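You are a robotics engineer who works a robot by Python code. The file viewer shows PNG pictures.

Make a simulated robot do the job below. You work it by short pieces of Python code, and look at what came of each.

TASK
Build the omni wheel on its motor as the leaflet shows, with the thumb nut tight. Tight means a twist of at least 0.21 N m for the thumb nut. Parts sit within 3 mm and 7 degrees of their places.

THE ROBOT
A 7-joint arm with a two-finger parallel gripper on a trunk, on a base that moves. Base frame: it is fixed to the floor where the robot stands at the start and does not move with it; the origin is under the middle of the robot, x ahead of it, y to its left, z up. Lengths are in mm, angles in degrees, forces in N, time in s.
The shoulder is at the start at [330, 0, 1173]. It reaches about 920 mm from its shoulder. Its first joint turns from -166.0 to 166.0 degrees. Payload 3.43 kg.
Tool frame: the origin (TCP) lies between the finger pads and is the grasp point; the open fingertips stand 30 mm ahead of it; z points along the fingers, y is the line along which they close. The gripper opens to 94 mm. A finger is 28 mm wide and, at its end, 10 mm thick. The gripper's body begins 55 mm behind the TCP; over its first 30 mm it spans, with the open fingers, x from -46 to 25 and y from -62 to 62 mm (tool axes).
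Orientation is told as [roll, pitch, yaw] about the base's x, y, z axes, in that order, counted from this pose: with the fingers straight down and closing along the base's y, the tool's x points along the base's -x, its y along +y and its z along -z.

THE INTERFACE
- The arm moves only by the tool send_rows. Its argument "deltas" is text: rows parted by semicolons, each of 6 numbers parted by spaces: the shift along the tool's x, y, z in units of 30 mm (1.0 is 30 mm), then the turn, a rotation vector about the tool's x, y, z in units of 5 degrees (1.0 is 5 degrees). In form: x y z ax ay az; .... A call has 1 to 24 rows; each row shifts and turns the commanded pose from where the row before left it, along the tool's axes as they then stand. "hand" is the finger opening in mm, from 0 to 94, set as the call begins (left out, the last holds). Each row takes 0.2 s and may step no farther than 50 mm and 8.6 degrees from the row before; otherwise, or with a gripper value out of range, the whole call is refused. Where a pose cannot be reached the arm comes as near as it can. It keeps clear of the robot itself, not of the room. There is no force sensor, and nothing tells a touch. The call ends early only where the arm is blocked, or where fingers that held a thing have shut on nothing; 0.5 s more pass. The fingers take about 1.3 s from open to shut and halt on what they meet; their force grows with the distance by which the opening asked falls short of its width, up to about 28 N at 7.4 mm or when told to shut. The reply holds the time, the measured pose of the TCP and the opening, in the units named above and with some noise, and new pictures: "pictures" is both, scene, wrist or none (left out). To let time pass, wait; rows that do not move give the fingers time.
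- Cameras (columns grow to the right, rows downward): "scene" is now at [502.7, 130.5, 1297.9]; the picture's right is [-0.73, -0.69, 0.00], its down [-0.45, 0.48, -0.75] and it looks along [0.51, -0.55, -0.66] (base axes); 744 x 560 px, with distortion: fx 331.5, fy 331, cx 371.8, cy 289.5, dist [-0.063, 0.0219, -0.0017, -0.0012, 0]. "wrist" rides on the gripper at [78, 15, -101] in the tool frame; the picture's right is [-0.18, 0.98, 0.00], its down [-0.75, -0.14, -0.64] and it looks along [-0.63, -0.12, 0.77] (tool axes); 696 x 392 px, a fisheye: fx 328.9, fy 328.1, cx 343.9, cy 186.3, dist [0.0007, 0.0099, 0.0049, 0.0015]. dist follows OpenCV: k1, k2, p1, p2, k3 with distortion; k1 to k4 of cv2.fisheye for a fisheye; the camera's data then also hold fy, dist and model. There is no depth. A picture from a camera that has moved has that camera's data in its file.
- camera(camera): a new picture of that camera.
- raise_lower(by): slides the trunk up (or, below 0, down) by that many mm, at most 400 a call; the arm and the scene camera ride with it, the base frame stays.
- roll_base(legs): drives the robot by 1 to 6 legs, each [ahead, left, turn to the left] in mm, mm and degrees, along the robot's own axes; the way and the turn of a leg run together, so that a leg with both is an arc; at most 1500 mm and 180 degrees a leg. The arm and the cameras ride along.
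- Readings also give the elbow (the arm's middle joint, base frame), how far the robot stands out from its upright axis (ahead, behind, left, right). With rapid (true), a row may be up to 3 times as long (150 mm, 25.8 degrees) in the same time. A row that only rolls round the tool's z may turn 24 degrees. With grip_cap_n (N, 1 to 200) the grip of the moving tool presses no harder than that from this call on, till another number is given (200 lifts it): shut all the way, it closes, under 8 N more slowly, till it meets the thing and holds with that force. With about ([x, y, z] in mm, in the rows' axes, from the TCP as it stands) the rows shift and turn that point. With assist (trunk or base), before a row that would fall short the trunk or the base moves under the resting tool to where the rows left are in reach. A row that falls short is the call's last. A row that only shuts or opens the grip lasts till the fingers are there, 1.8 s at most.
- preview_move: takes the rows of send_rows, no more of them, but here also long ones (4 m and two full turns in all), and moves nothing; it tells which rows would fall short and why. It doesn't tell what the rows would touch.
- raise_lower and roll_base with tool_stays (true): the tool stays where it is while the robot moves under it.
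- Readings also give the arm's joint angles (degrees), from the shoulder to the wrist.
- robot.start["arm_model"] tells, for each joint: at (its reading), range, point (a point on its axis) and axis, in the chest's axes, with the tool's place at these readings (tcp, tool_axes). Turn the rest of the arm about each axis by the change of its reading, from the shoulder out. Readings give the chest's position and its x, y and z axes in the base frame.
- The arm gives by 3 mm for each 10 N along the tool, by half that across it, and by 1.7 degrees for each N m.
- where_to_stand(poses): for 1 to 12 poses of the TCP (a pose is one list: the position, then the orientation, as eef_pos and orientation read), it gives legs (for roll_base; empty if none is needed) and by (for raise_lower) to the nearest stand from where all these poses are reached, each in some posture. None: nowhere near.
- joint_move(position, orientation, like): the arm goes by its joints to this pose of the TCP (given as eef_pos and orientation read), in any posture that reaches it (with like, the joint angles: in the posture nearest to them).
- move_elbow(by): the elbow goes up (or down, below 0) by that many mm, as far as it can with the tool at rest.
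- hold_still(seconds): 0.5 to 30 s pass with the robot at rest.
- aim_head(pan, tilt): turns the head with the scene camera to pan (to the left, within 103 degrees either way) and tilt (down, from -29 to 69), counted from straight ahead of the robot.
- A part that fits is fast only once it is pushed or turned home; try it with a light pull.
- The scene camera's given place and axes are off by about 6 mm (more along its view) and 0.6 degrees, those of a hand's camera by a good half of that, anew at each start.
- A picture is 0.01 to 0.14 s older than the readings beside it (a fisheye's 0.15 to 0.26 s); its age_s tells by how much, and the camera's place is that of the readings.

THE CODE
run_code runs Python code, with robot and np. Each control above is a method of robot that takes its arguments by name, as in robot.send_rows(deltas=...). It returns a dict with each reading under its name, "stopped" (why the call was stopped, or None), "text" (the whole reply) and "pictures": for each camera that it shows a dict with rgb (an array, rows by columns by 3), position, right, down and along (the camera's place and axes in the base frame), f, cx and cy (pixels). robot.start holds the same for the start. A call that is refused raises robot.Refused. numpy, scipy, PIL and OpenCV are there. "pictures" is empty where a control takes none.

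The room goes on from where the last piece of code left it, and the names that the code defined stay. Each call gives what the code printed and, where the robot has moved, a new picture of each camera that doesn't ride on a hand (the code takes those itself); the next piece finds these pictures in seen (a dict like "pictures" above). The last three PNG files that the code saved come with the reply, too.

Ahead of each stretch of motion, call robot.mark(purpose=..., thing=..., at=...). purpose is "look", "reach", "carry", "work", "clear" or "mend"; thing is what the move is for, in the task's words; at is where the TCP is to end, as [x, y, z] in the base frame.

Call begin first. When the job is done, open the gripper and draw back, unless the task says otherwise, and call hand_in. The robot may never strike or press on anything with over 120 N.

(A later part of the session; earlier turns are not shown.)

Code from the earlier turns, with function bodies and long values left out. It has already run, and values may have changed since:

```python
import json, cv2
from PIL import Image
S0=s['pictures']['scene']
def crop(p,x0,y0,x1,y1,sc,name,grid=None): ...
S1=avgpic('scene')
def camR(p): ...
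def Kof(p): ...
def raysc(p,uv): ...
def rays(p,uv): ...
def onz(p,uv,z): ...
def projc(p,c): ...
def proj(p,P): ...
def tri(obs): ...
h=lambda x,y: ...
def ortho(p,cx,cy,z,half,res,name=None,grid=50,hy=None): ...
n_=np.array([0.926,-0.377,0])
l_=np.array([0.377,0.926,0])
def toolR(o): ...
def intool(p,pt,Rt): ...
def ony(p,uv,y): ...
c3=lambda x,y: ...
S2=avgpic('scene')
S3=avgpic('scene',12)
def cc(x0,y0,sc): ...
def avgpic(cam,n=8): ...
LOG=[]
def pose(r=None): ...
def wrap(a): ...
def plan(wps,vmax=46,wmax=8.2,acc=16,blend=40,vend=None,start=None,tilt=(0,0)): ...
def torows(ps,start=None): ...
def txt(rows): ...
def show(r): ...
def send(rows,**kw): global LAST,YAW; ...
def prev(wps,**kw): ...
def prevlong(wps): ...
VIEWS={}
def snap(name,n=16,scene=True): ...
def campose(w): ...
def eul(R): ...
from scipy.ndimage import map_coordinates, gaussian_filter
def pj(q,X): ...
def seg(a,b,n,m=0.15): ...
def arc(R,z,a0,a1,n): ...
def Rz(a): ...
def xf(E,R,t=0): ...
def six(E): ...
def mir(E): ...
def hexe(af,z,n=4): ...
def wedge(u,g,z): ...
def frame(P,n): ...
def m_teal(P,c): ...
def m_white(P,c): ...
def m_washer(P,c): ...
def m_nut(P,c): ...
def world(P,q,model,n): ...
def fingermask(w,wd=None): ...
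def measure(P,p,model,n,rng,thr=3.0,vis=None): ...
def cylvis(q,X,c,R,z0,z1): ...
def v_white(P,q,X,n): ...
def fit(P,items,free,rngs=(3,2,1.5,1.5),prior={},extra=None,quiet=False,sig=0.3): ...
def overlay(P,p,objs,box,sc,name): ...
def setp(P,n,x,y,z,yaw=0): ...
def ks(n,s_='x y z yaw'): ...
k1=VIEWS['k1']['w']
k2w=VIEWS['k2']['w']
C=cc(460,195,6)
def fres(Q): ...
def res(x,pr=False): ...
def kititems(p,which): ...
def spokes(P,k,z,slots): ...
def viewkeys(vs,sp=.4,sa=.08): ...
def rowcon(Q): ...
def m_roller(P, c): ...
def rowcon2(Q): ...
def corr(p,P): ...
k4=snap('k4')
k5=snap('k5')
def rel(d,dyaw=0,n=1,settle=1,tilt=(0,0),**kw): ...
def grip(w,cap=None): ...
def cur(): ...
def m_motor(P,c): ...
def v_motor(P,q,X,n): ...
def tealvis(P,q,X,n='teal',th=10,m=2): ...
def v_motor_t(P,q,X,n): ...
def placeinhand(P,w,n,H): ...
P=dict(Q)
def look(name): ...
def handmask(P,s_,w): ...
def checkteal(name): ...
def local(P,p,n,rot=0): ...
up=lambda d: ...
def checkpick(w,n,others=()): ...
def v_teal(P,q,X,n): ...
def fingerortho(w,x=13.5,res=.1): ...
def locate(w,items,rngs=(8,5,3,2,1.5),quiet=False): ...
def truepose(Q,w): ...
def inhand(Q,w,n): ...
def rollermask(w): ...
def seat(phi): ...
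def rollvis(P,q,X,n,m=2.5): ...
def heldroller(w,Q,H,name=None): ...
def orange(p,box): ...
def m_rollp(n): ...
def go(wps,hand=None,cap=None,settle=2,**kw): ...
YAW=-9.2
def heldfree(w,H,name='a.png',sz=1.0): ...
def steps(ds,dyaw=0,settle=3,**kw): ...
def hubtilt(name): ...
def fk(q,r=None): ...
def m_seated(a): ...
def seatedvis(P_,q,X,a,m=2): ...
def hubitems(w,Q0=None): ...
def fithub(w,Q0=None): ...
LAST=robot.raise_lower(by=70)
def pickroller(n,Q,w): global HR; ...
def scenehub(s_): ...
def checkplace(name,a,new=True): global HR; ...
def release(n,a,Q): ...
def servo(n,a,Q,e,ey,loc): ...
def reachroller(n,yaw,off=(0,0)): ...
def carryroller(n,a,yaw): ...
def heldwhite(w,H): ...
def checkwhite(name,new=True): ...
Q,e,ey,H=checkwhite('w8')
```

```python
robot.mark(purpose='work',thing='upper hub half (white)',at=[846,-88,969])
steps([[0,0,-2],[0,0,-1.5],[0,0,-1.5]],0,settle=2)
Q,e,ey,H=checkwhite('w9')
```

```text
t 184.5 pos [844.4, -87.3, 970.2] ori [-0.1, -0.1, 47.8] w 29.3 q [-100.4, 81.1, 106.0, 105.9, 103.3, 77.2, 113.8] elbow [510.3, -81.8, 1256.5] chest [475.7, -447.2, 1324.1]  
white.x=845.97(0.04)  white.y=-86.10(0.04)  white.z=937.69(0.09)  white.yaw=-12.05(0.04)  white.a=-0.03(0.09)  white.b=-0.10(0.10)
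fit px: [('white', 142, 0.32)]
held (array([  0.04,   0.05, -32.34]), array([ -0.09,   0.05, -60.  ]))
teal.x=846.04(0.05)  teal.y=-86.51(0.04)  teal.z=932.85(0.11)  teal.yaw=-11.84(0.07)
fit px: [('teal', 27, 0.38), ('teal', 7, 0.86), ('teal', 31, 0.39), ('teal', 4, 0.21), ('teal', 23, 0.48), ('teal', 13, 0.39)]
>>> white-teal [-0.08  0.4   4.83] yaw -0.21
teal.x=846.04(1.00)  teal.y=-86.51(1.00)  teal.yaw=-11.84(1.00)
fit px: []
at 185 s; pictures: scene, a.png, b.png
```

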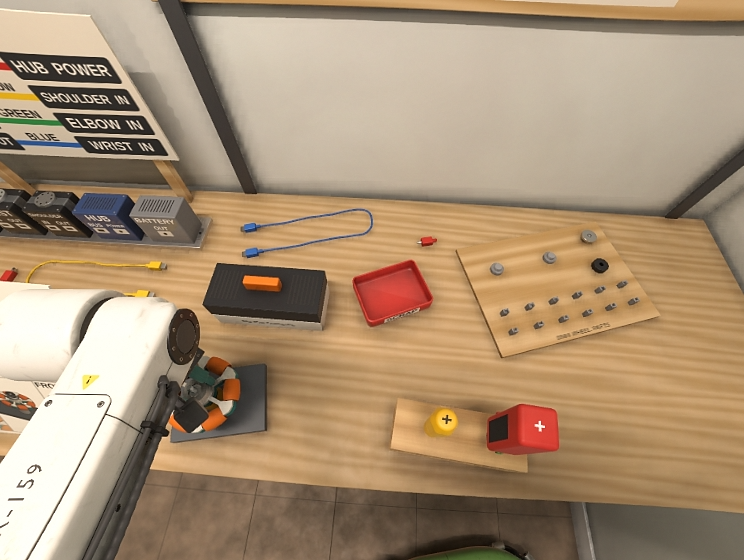

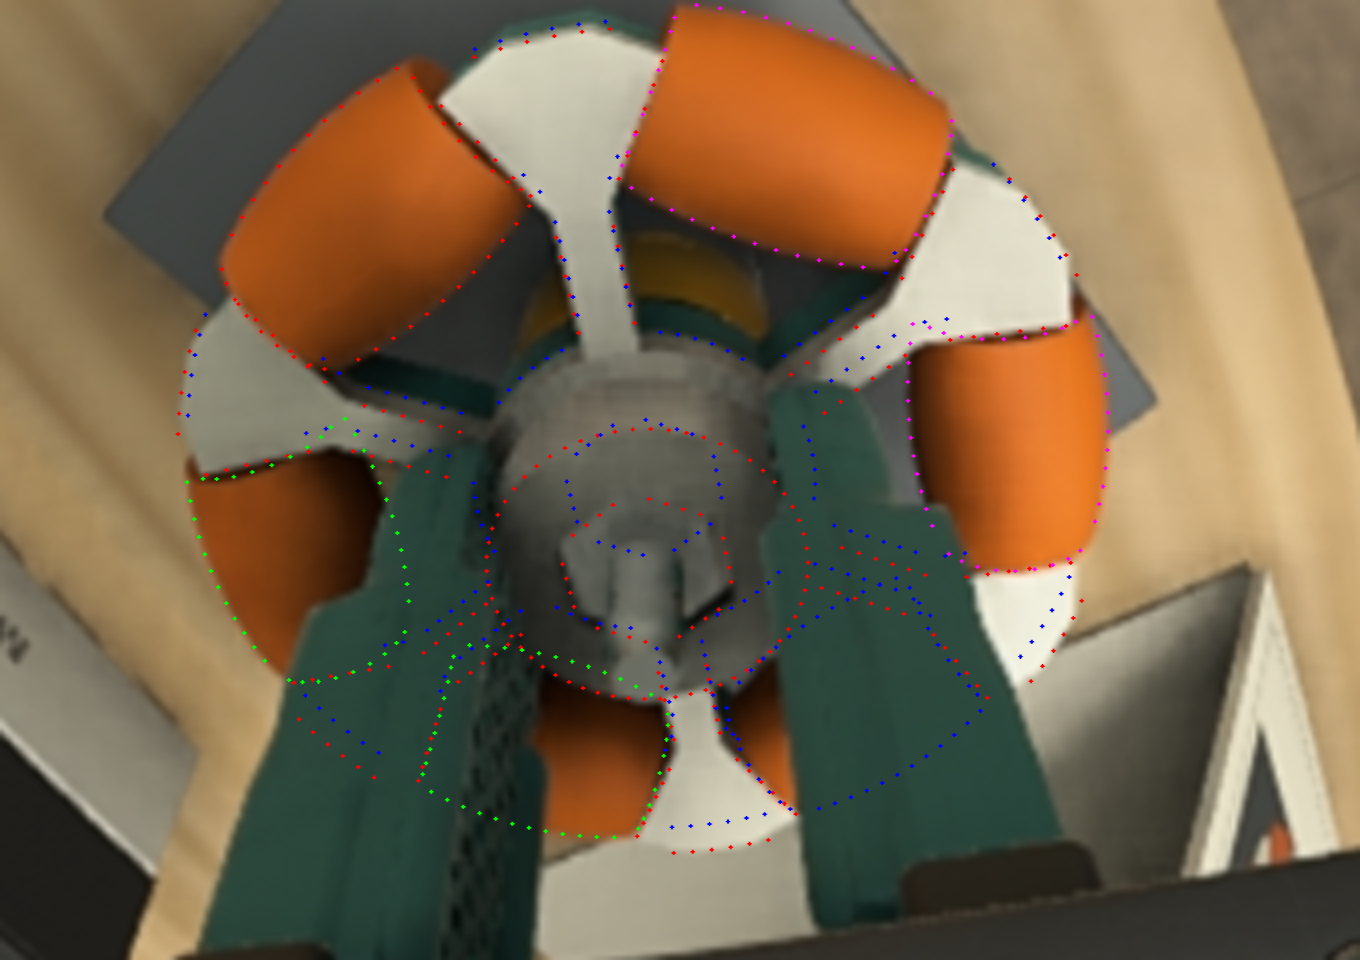

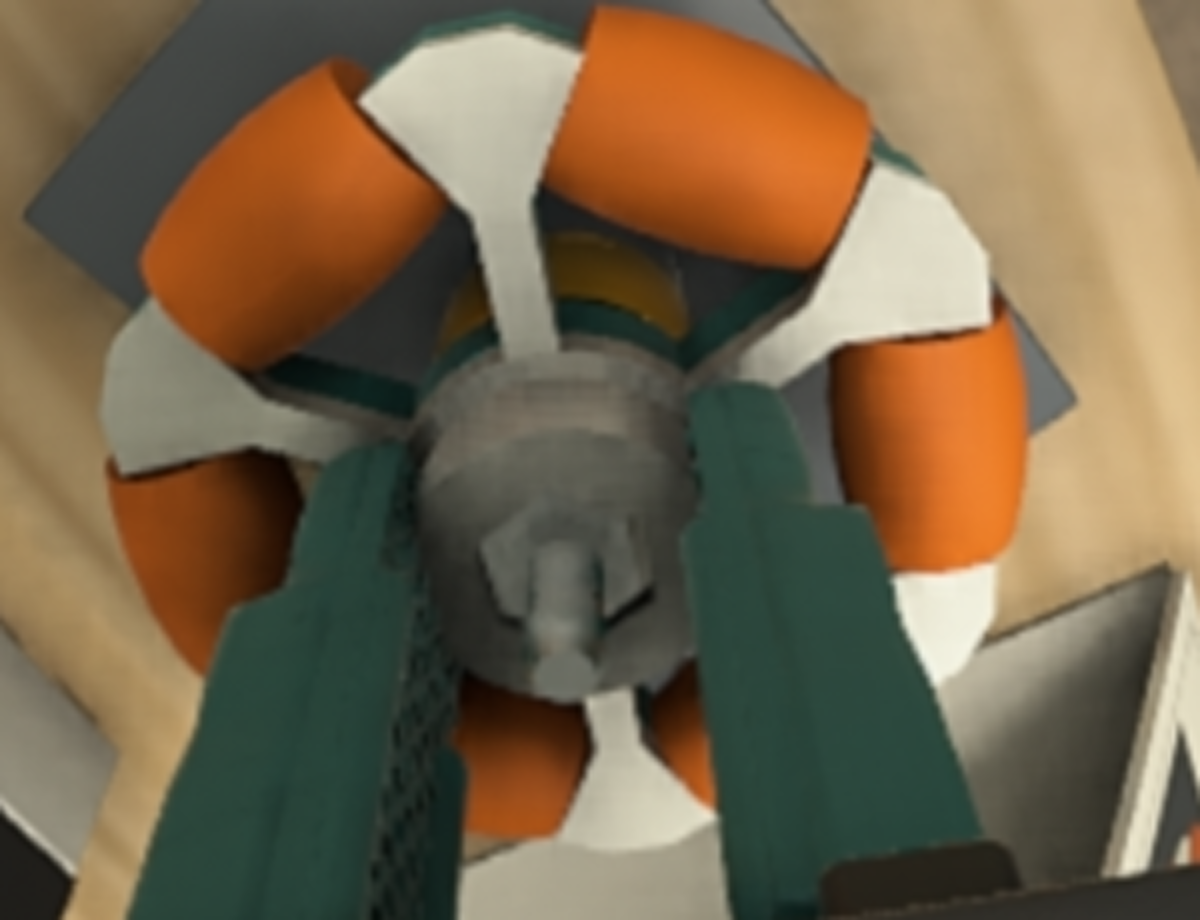

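```python
QW=dict(Q); WHITE_KIT={k:v for k,v in P.items() if k.startswith('white.')}
def ringview(w,n,rings,half,sc,Q=None):
    Q=Q or P; q=corr(w,Q); c=frame(Q,n)[1]; u=pj(q,c[None]-[0,0,4])[0]; x0,y0=(u-half).astype(int)
    M=np.float32([[sc,0,(-x0+.5)*sc-.5],[0,sc,(-y0+.5)*sc-.5]]); im=cv2.warpAffine(w['rgb'],M,(2*half*sc,2*half*sc),flags=cv2.INTER_CUBIC)
    im=(255*(im/255.)**.6).astype(np.uint8); im2=im.copy()
    for k,(R,z) in enumerate(rings):
        for v in pj(q,arc(R,z,0,354,60)[:,:3]+c): cv2.circle(im2,tuple((M@[*v,1]).round().astype(int).tolist()),1,[(255,0,0),(0,0,255),(0,200,0),(255,0,255)][k],-1)
    return np.hstack([im,im2])
Image.fromarray(np.vstack([ringview(v,'washer',[(16,0),(16,-5),(12,-14)],28,11) for v in (k2w,k5)])).save('a.png')
Image.fromarray(np.vstack([ringview(v,'nut',[(15,0),(15,-12),(15,-15)],30,11) for v in (k2w,k4)])).save('b.png')
crop(VIEWS['pr6']['w'],0,0,696,392,2,'c.png',50)
```

```text
at 185 s; pictures: a.png, b.png, c.png
```

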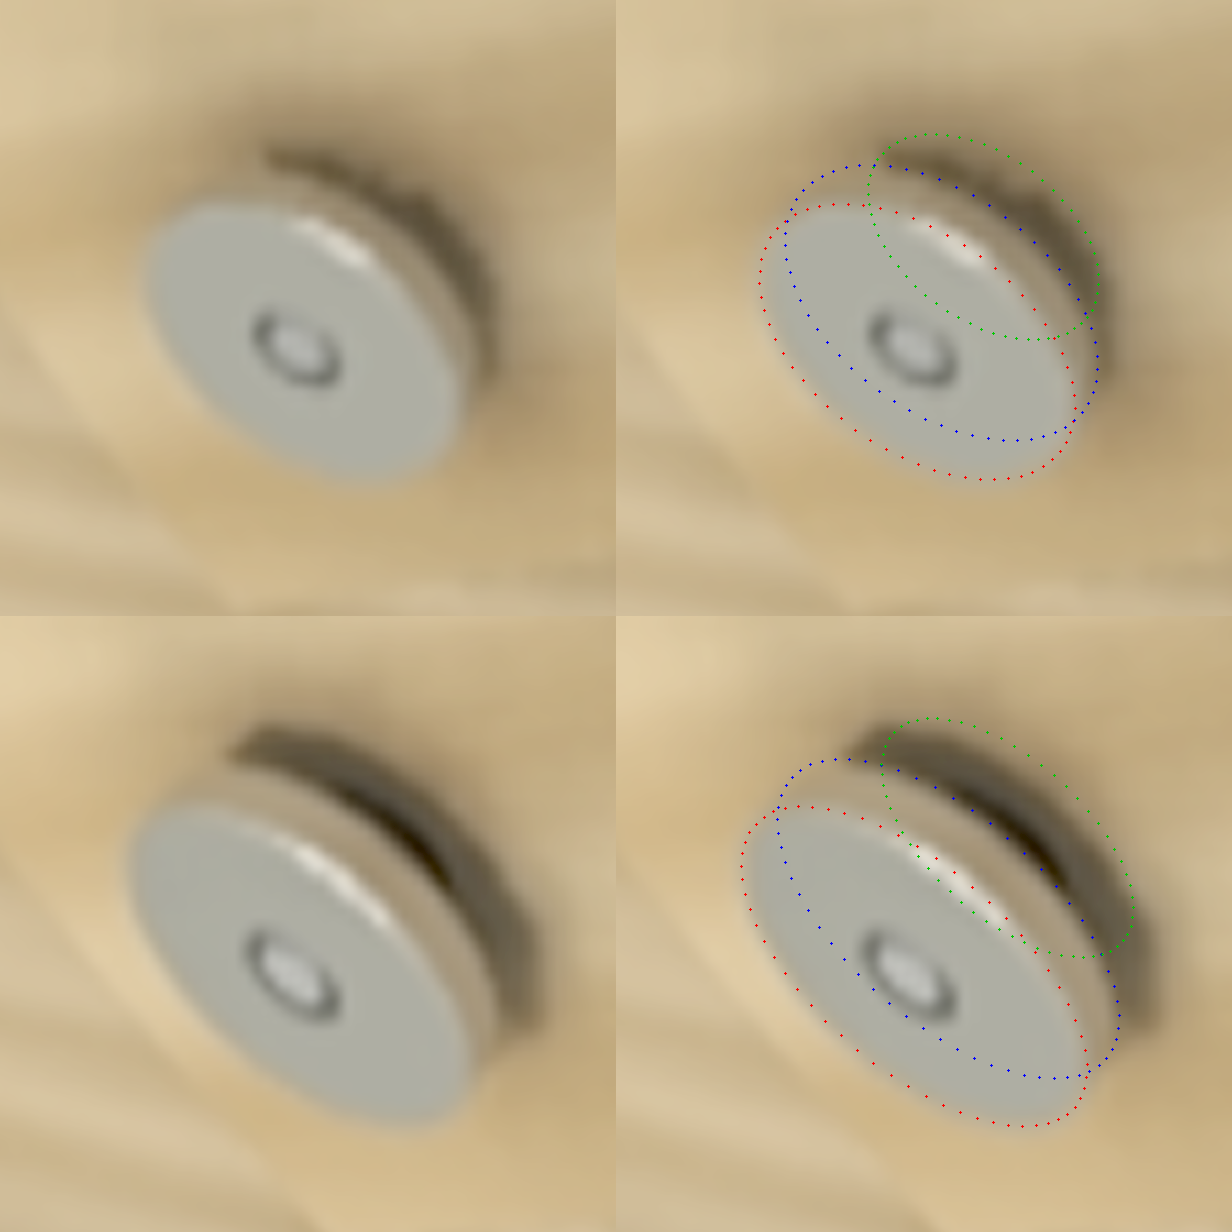

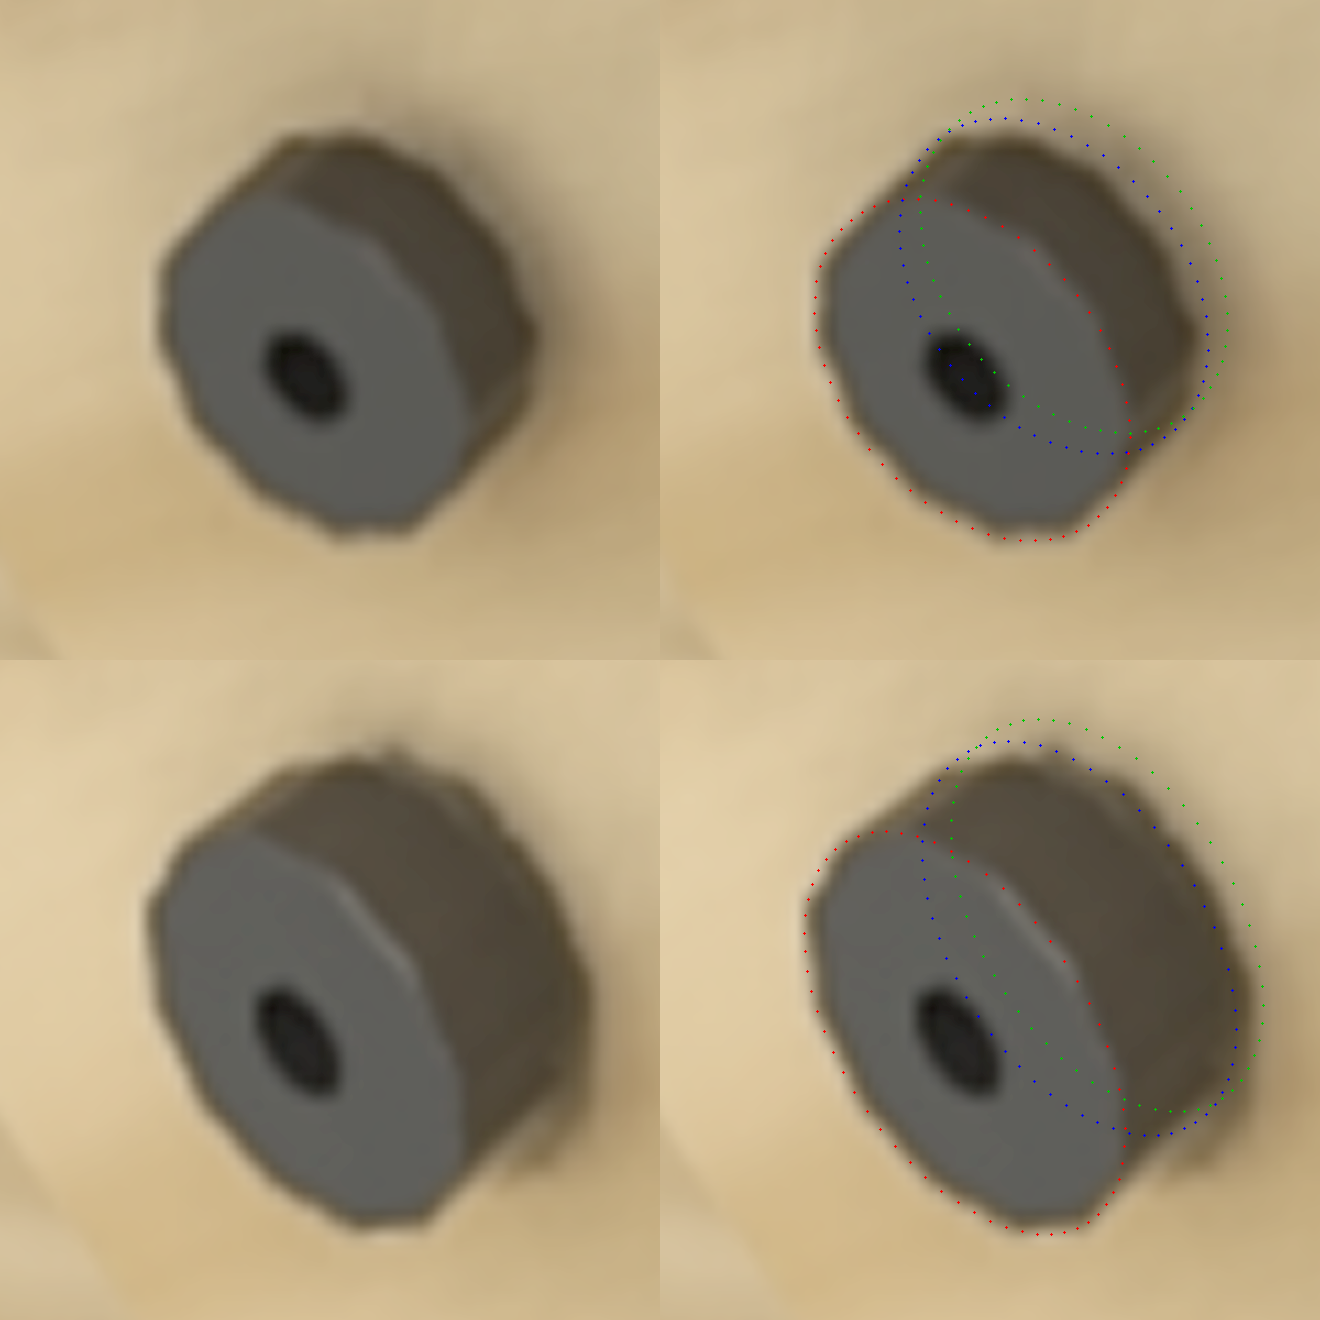

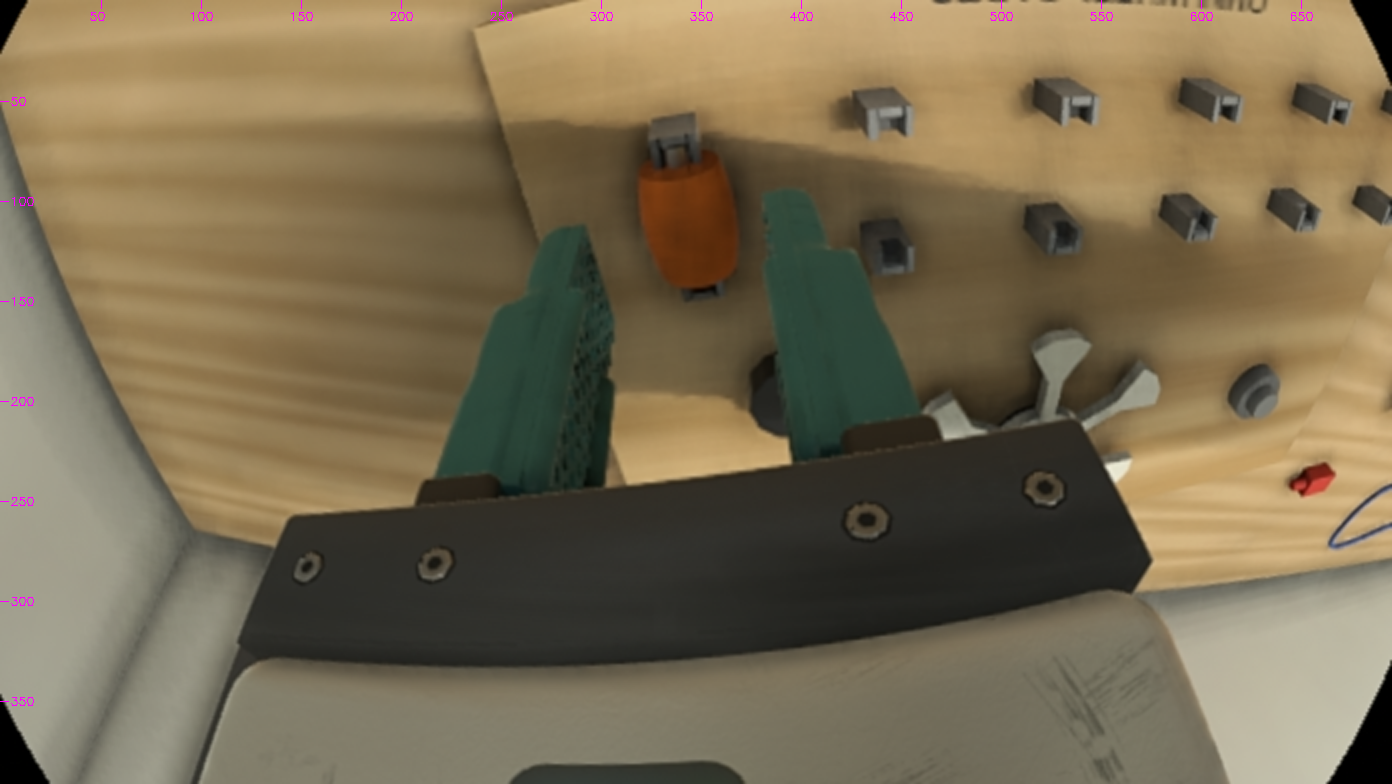

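```python
for uv in [(172,530),(262,556),(340,577)]:
    X=onz(corr(S1,P),h(*uv),0); print('floor line',X,X@n_,X@l_)
for uv in [(150,162),(300,172),(500,184),(690,194)]:
    X=onz(corr(S3,P),uv,849.5); print('back edge',X,X@n_,X@l_)
for uv in [(20,462),(400,493),(740,513)]:
    X=onz(corr(S3,P),uv,849.5); print('front edge',X,X@n_,X@l_)
print('sign',[(X:=tri([(corr(S0,P),h(*a)),(corr(S2,P),b)])[0],X@n_) for a,b in [((596,28),(388.5,81)),((603,95),(388.5,124))]])
ims=[]
for nm in ('f1','qr3z'):
    w=VIEWS[nm]['w']; s_=VIEWS[nm]['s']; q=corr(s_,P); t,R=campose(w); c=t-R[:,2]*205
    r_=[x for x in LOG if x['joint angles']==w['q']][-1]; J=fk(w['q'],r_); f=J[5]-J[4]; ax=np.cross([0,0,1],f); ax/=np.linalg.norm(ax); e1=np.cross(ax,[0,0,1])
    im=cv2.resize(s_['rgb'],None,fx=3,fy=3,interpolation=cv2.INTER_CUBIC)
    for L,col in ((70,(255,0,0)),(85,(0,160,0)),(100,(0,0,255))):
        a=np.radians(np.arange(0,360,5))[:,None]
        for v in pj(q,c+ax*L+33*(np.cos(a)*e1+np.sin(a)*[0,0,1])): cv2.circle(im,tuple((v*3+1).round().astype(int).tolist()),2,col,-1)
    ims.append(im[600:1300,0:1350])
Image.fromarray(np.vstack(ims)).save('a.png')
crop(S3,400,120,744,260,4,'b.png',20)
```

```text
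floor line [2232.47 2087.31    0.  ] 1280.3510142531918 2774.487694928149
floor line [2096.89 1701.68    0.  ] 1300.1872281043384 2366.2860450997223
floor line [1997.54 1402.51    0.  ] 1320.9782999086199 2051.799443964491
back edge [1403.12  -11.91  849.5 ] 1303.7789891085927 517.9446491376053
back edge [1260.16 -327.2   849.5 ] 1290.2658812704283 172.09280981004858
back edge [1095.43 -723.01  849.5 ] 1286.9459839129977 -256.52891949695913
back edge [  945.5  -1112.46   849.5 ] 1294.9249271968458 -673.6824130681777
front edge [829.57 165.29 849.5 ] 705.8631020021152 465.8064209505307
front edge [ 635.84 -323.83  849.5 ] 710.8694475979477 -60.15815174381905
front edge [ 469.29 -738.65  849.5 ] 713.0377144806534 -507.06745816535533
sign [(array([1224.13, -413.6 , 1293.97]), np.float64(1289.4670998630736)), (array([1229.33, -416.89, 1234.86]), np.float64(1295.532733289072))]
at 185 s; pictures: a.png, b.png
```

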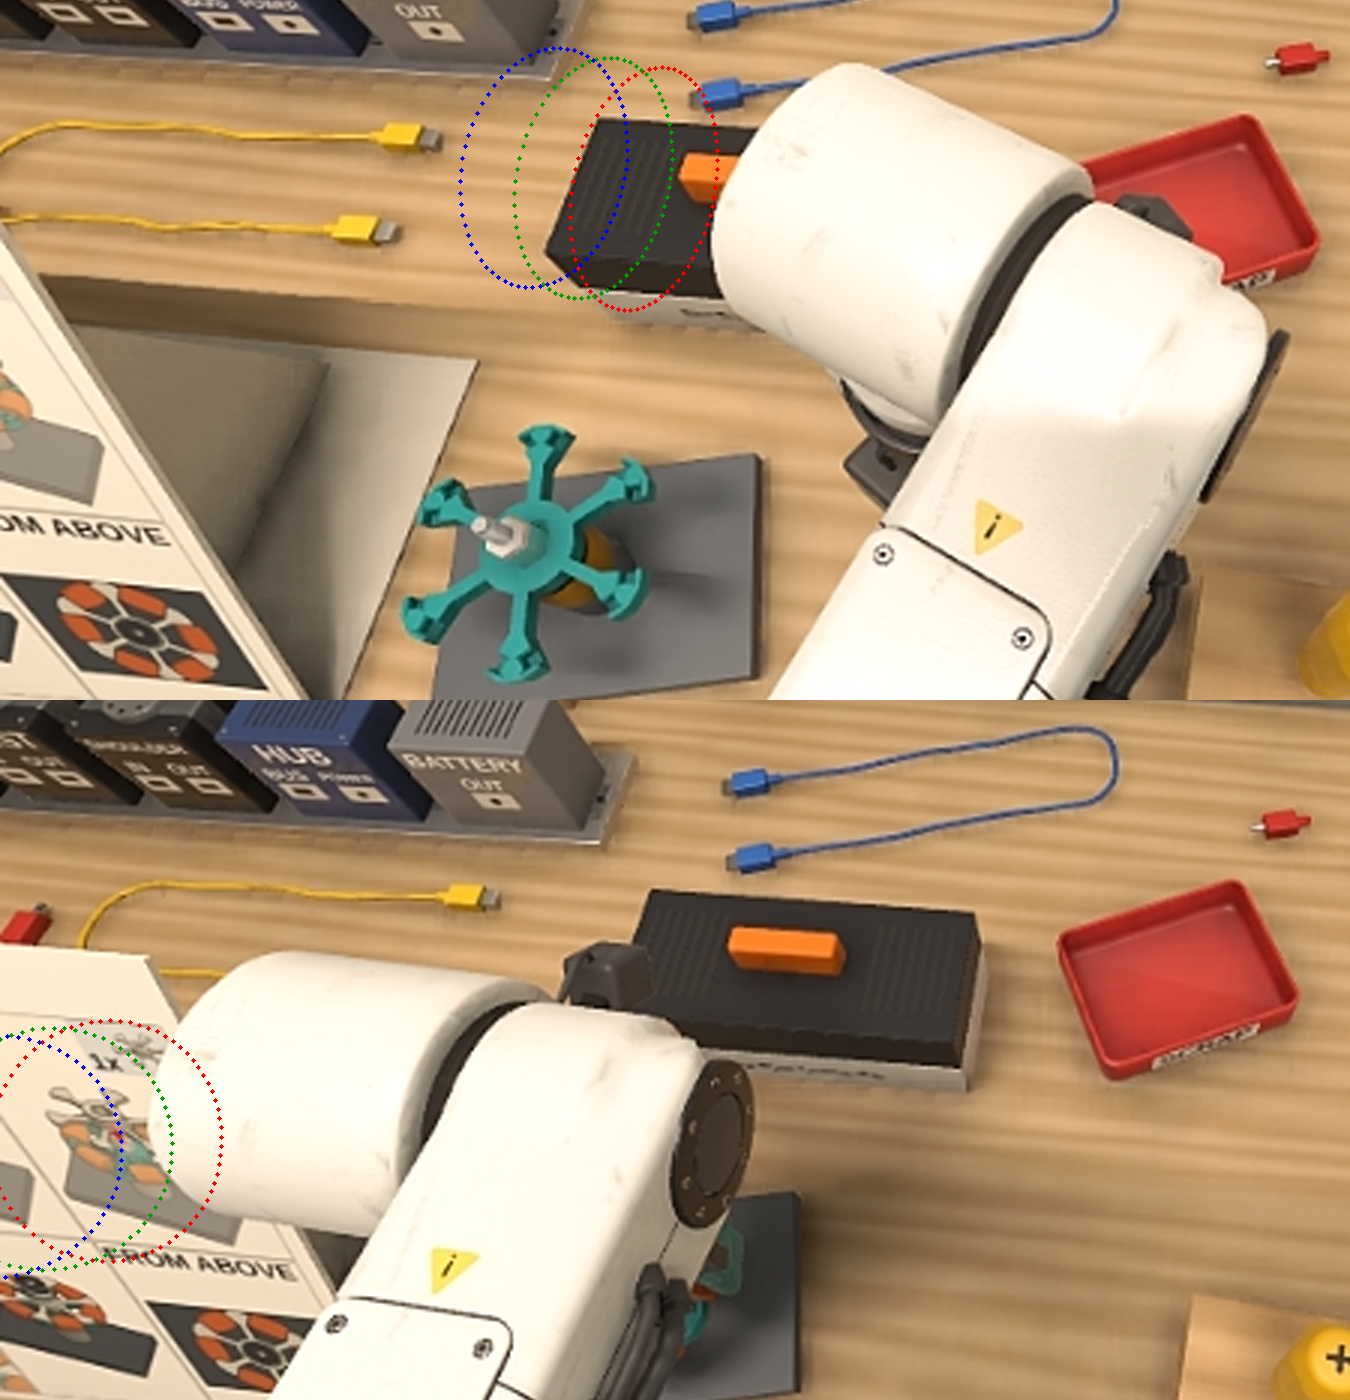

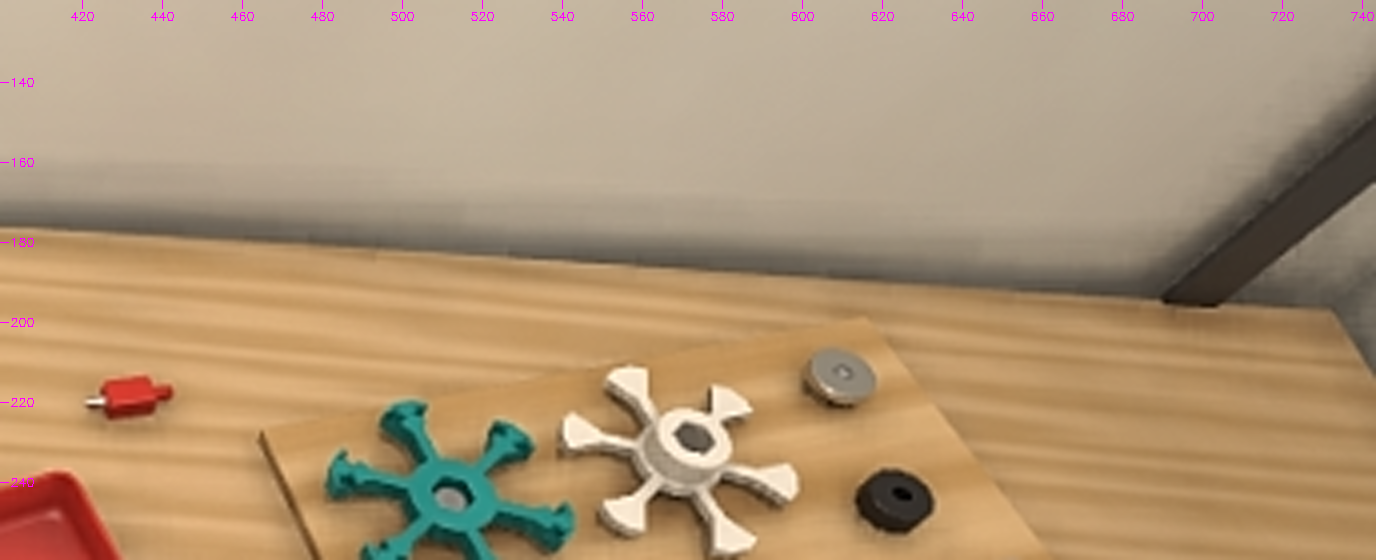

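```python
p0,Rs=pose(); robot.mark(purpose='clear',thing='upper hub half (white)',at=[846,-88,1000])
up=lambda d:np.r_[Rs.T@[0,0,d]/30,0,0,0]
send([up(1.5),up(1),up(0)],hand=46)
setp(P,'white',846.8,-88.85,937.3,-12.0)
X=frame(P,'washer')[1]; robot.mark(purpose='reach',thing='washer',at=[round(X[0]),round(X[1]),893])
p=pose()[0]; assert LAST['gripper_width']>40
go([[p[0],p[1],1030,YAW],[890,-480,1020,44],[X[0]-4,X[1]+25,985,40.2],[X[0],X[1]+3,918,40.2]],blend=35,vend=10,settle=3)
w,s_=look('x1')
def m_washer(P_,c): return np.vstack([arc(P_['waR'],0,0,354,60)])
Q=fit(P,[(w,m_washer,'washer')],ks('washer','x y z'),rngs=(12,8,5,3,2,1.5),prior={'washer.z':(P['washer.z'],1)}); print(inhand(Q,w,'washer'))
overlay(Q,w,[(m_washer,'washer'),(m_nut,'nut')],(0,0,696,300),2,'a.png')
Image.fromarray(ringview(w,'washer',[(16,0),(16,-5),(4.4,0)],45,7,Q)).save('b.png')
crop(s_,150,340,280,450,8,'c.png')
```

```text
t 185.3 pos [845.4, -86.4, 968.6] ori [-0.1, -0.1, 47.8] w 45.2 q [-100.4, 81.1, 106.1, 105.8, 103.4, 77.1, 113.9] elbow [509.3, -80.9, 1254.6] chest [475.9, -447.2, 1323.9]  
t 190.3 pos [948.1, -877.0, 915.9] ori [0.0, -0.1, 40.4] w 45.4 q [4.5, 70.8, 94.5, 65.3, 106.1, 78.2, 57.2] elbow [805.7, -573.1, 1202.5] chest [476.0, -447.5, 1324.4]  
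t 190.7 pos [948.2, -876.8, 916.0] ori [-0.1, -0.2, 40.4] w 45.4 q [4.4, 70.8, 94.5, 65.4, 106.1, 78.2, 57.1] elbow [802.2, -570.3, 1201.9] chest [476.0, -447.5, 1324.4]  
   rows 23 err [ 4.95 -1.66 -2.  ] 0.2
washer.x=943.83(0.10)  washer.y=-875.14(0.06)  washer.z=870.83(0.21)
fit px: [('washer', 56, 0.21)]
(array([ -3.72,   3.58, -46.33]), array([  0.02,   0.34, -40.5 ]))
at 191 s; pictures: scene, a.png, b.png, c.png
```

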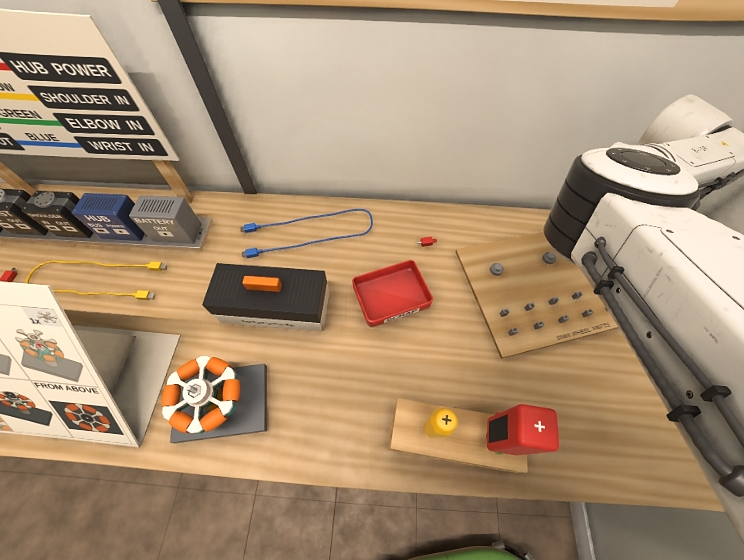

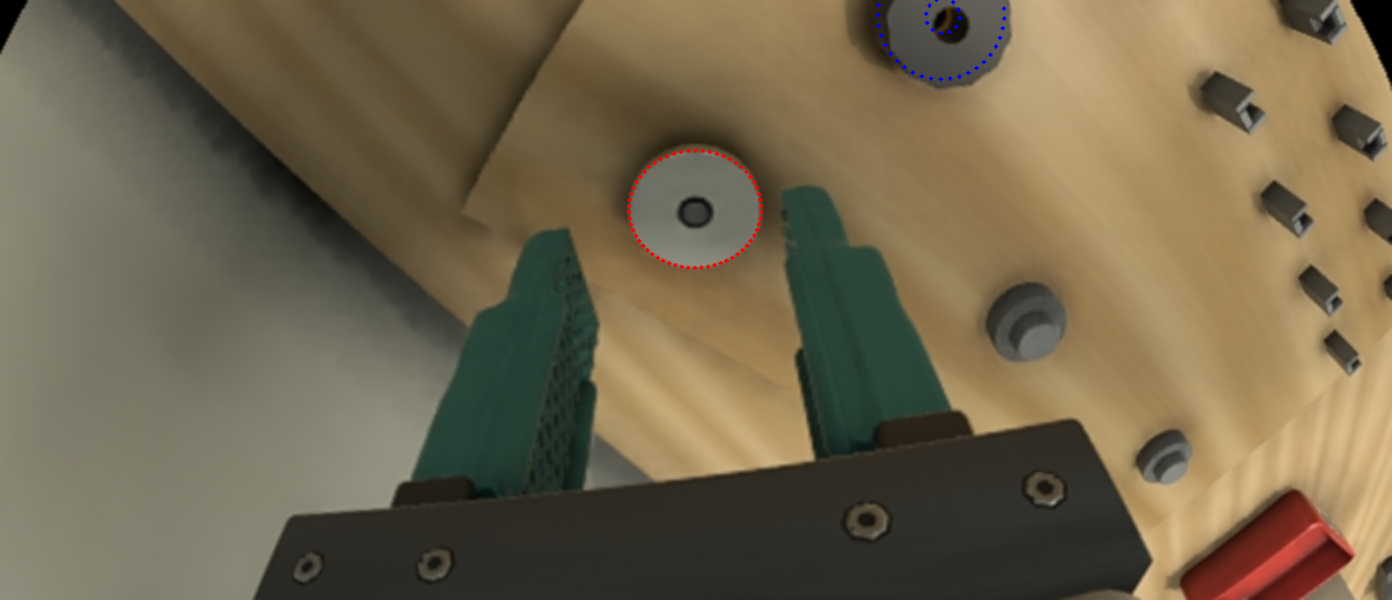

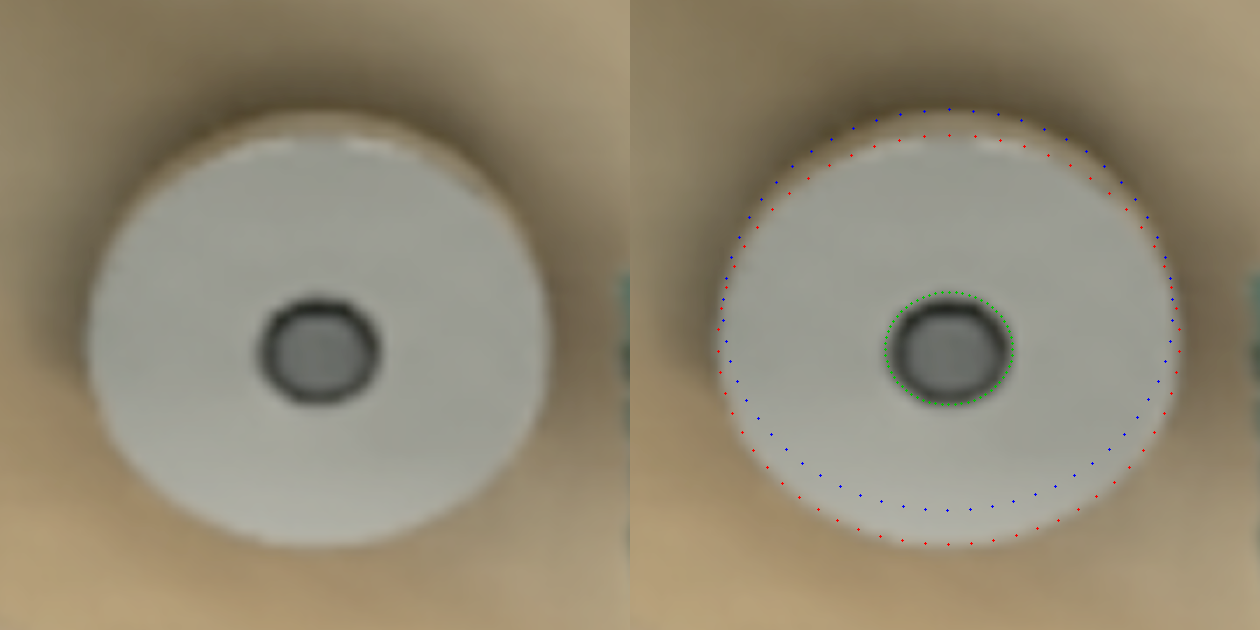

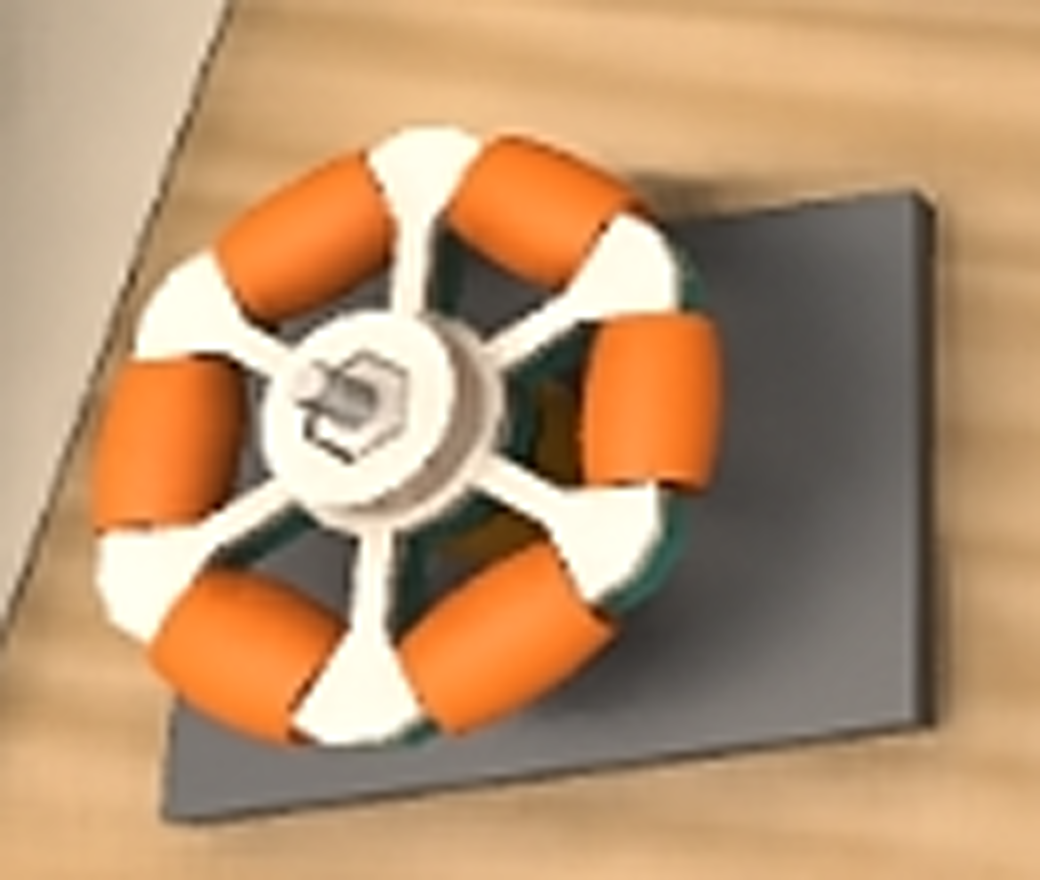

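```python
print('board',tri([(corr(k1,P),(131,60.5)),(corr(S3,P),C(1396,624))]),tri([(corr(w,P),(232.5,106)),(corr(S3,P),C(938,27))]))
def fitwasher(w,P0=None,z=None,sz=1.5):
    P0=P0 or P
    Q=fit(P0,[(w,m_washer,'washer')],ks('washer','x y z'),rngs=(10,7,4,3,2,1.5),prior={'washer.z':(P0['washer.z'],sz)}); H=inhand(Q,w,'washer'); print('washer rel hand',H[0]); return Q,H
t,R=campose(w); d=frame(Q,'washer')[1]+[0,0,24.3]-t; d[:2]*=.85
steps([d*[.6,.6,.2],d*[.4,.4,.3],d*[0,0,.3],d*[0,0,.2]],0,settle=3)
w,_=look('x2'); Q,H=fitwasher(w,Q)
overlay(Q,w,[(m_washer,'washer')],(220,30,460,210),5,'a.png')
```

```text
board (array([ 741.05, -905.03,  862.37]), [array([-0.7, -1. ]), array([-0.6, -0.5])]) (array([ 976.08, -926.36,  861.99]), [array([ 0.3, -0.7]), array([-0. , -0.2])])
t 192.2 pos [942.3, -874.8, 895.8] ori [-0.1, -0.2, 40.4] w 45.4 q [5.0, 69.2, 95.5, 64.1, 107.0, 76.4, 57.3] elbow [798.3, -575.8, 1188.2] chest [476.0, -447.4, 1324.4]  
washer.x=943.06(0.10)  washer.y=-876.71(0.06)  washer.z=869.88(0.18)
fit px: [('washer', 58, 0.23)]
washer rel hand [ -0.28  -0.32 -25.5 ]
at 192 s; pictures: scene, a.png
```

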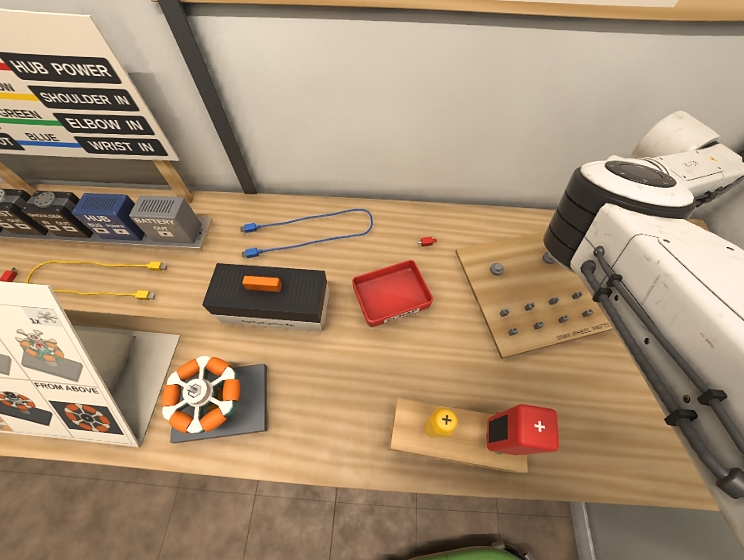

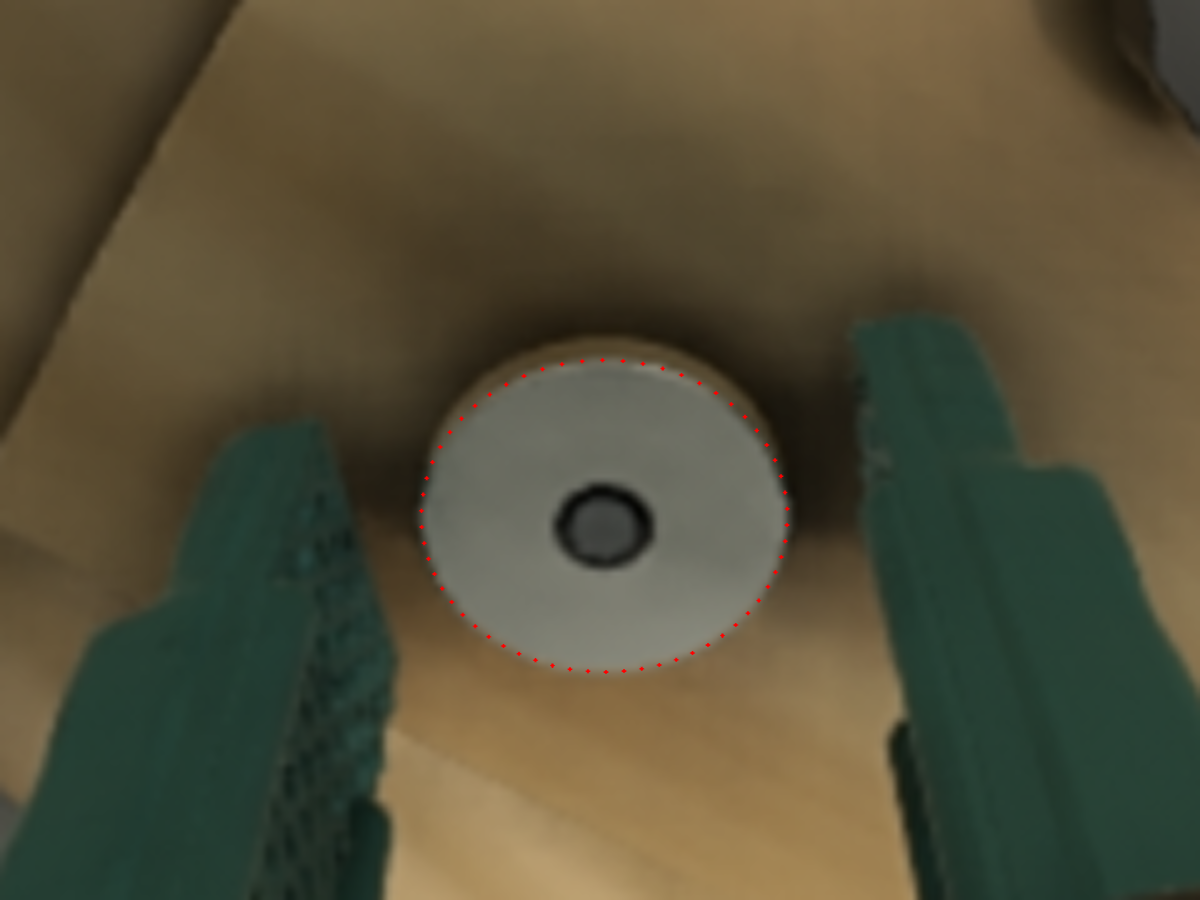

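```python
steps([[0,0,-1.8]],settle=1)
grip(0,cap=14)
def heldwasher(w,H,name=None,sz=1):
    Q=dict(P); placeinhand(Q,w,'washer',H); w2=dict(w); f=gaussian_filter(w['rgb'].astype(float),(1,1,0))
    m=((fingermask(w)>0)&(f[...,1]>f[...,0]*1.25)).astype(np.uint8); w2['mask']=cv2.dilate(m,np.ones((5,5),np.uint8))
    Q=fit(Q,[(w2,m_washer2,'washer')],ks('washer','x y z a b'),rngs=(4,3,2,1.5),prior={'washer.z':(Q['washer.z'],sz),'washer.a':(0,2),'washer.b':(0,2)})
    Hn=inhand(Q,w,'washer'); print('held',Hn)
    if name: overlay(Q,w,[(m_washer2,'washer')],(260,60,420,200),6,name)
    return Q,Hn
def m_washer2(P_,c): return np.vstack([arc(P_['waR'],0,0,354,60),arc(4.2,0,0,340,18)])
w,_=look('x3'); Q,HX=heldwasher(w,(np.array([-.3,0,-23.8]),np.zeros(3)),'a.png')
robot.mark(purpose='carry',thing='washer',at=[846,-87,980])
steps([[0,0,3],[0,0,6],[0,0,5]],settle=3)
w,_=look('x4'); Q,H=heldwasher(w,HX,'b.png')
```

```text
t 192.9 pos [941.0, -875.0, 893.7] ori [-0.1, -0.2, 40.4] w 45.4 q [5.0, 69.1, 95.6, 64.0, 107.0, 76.3, 57.2] elbow [799.2, -576.9, 1191.0] chest [476.1, -447.4, 1324.4]  
t 194.3 pos [940.9, -875.1, 893.9] ori [0.0, -0.1, 40.4] w 30.5 q [5.1, 69.1, 95.5, 64.0, 107.0, 76.3, 57.3] elbow [799.2, -576.9, 1191.0] chest [476.0, -447.4, 1324.4]  
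washer.x=942.51(0.34)  washer.y=-874.73(0.19)  washer.z=870.64(0.66)  washer.a=0.05(0.58)  washer.b=0.24(0.57)
fit px: [('washer', 52, 0.32)]
held (array([ -0.14,  -0.01, -23.44]), array([0.24, 0.34, 0.  ]))
t 195.6 pos [941.8, -875.3, 907.9] ori [0.0, -0.1, 40.4] w 30.5 q [4.1, 70.2, 95.2, 66.2, 106.5, 77.6, 56.3] elbow [803.1, -570.4, 1195.0] chest [476.1, -447.5, 1324.4]  
washer.x=942.12(0.36)  washer.y=-875.52(0.20)  washer.z=885.61(0.68)  washer.a=-0.21(0.56)  washer.b=-0.46(0.61)
fit px: [('washer', 53, 0.43)]
held (array([  0.21,   0.02, -24.09]), array([-0.41, -0.07,  0.  ]))
at 196 s; pictures: scene, a.png, b.png
```

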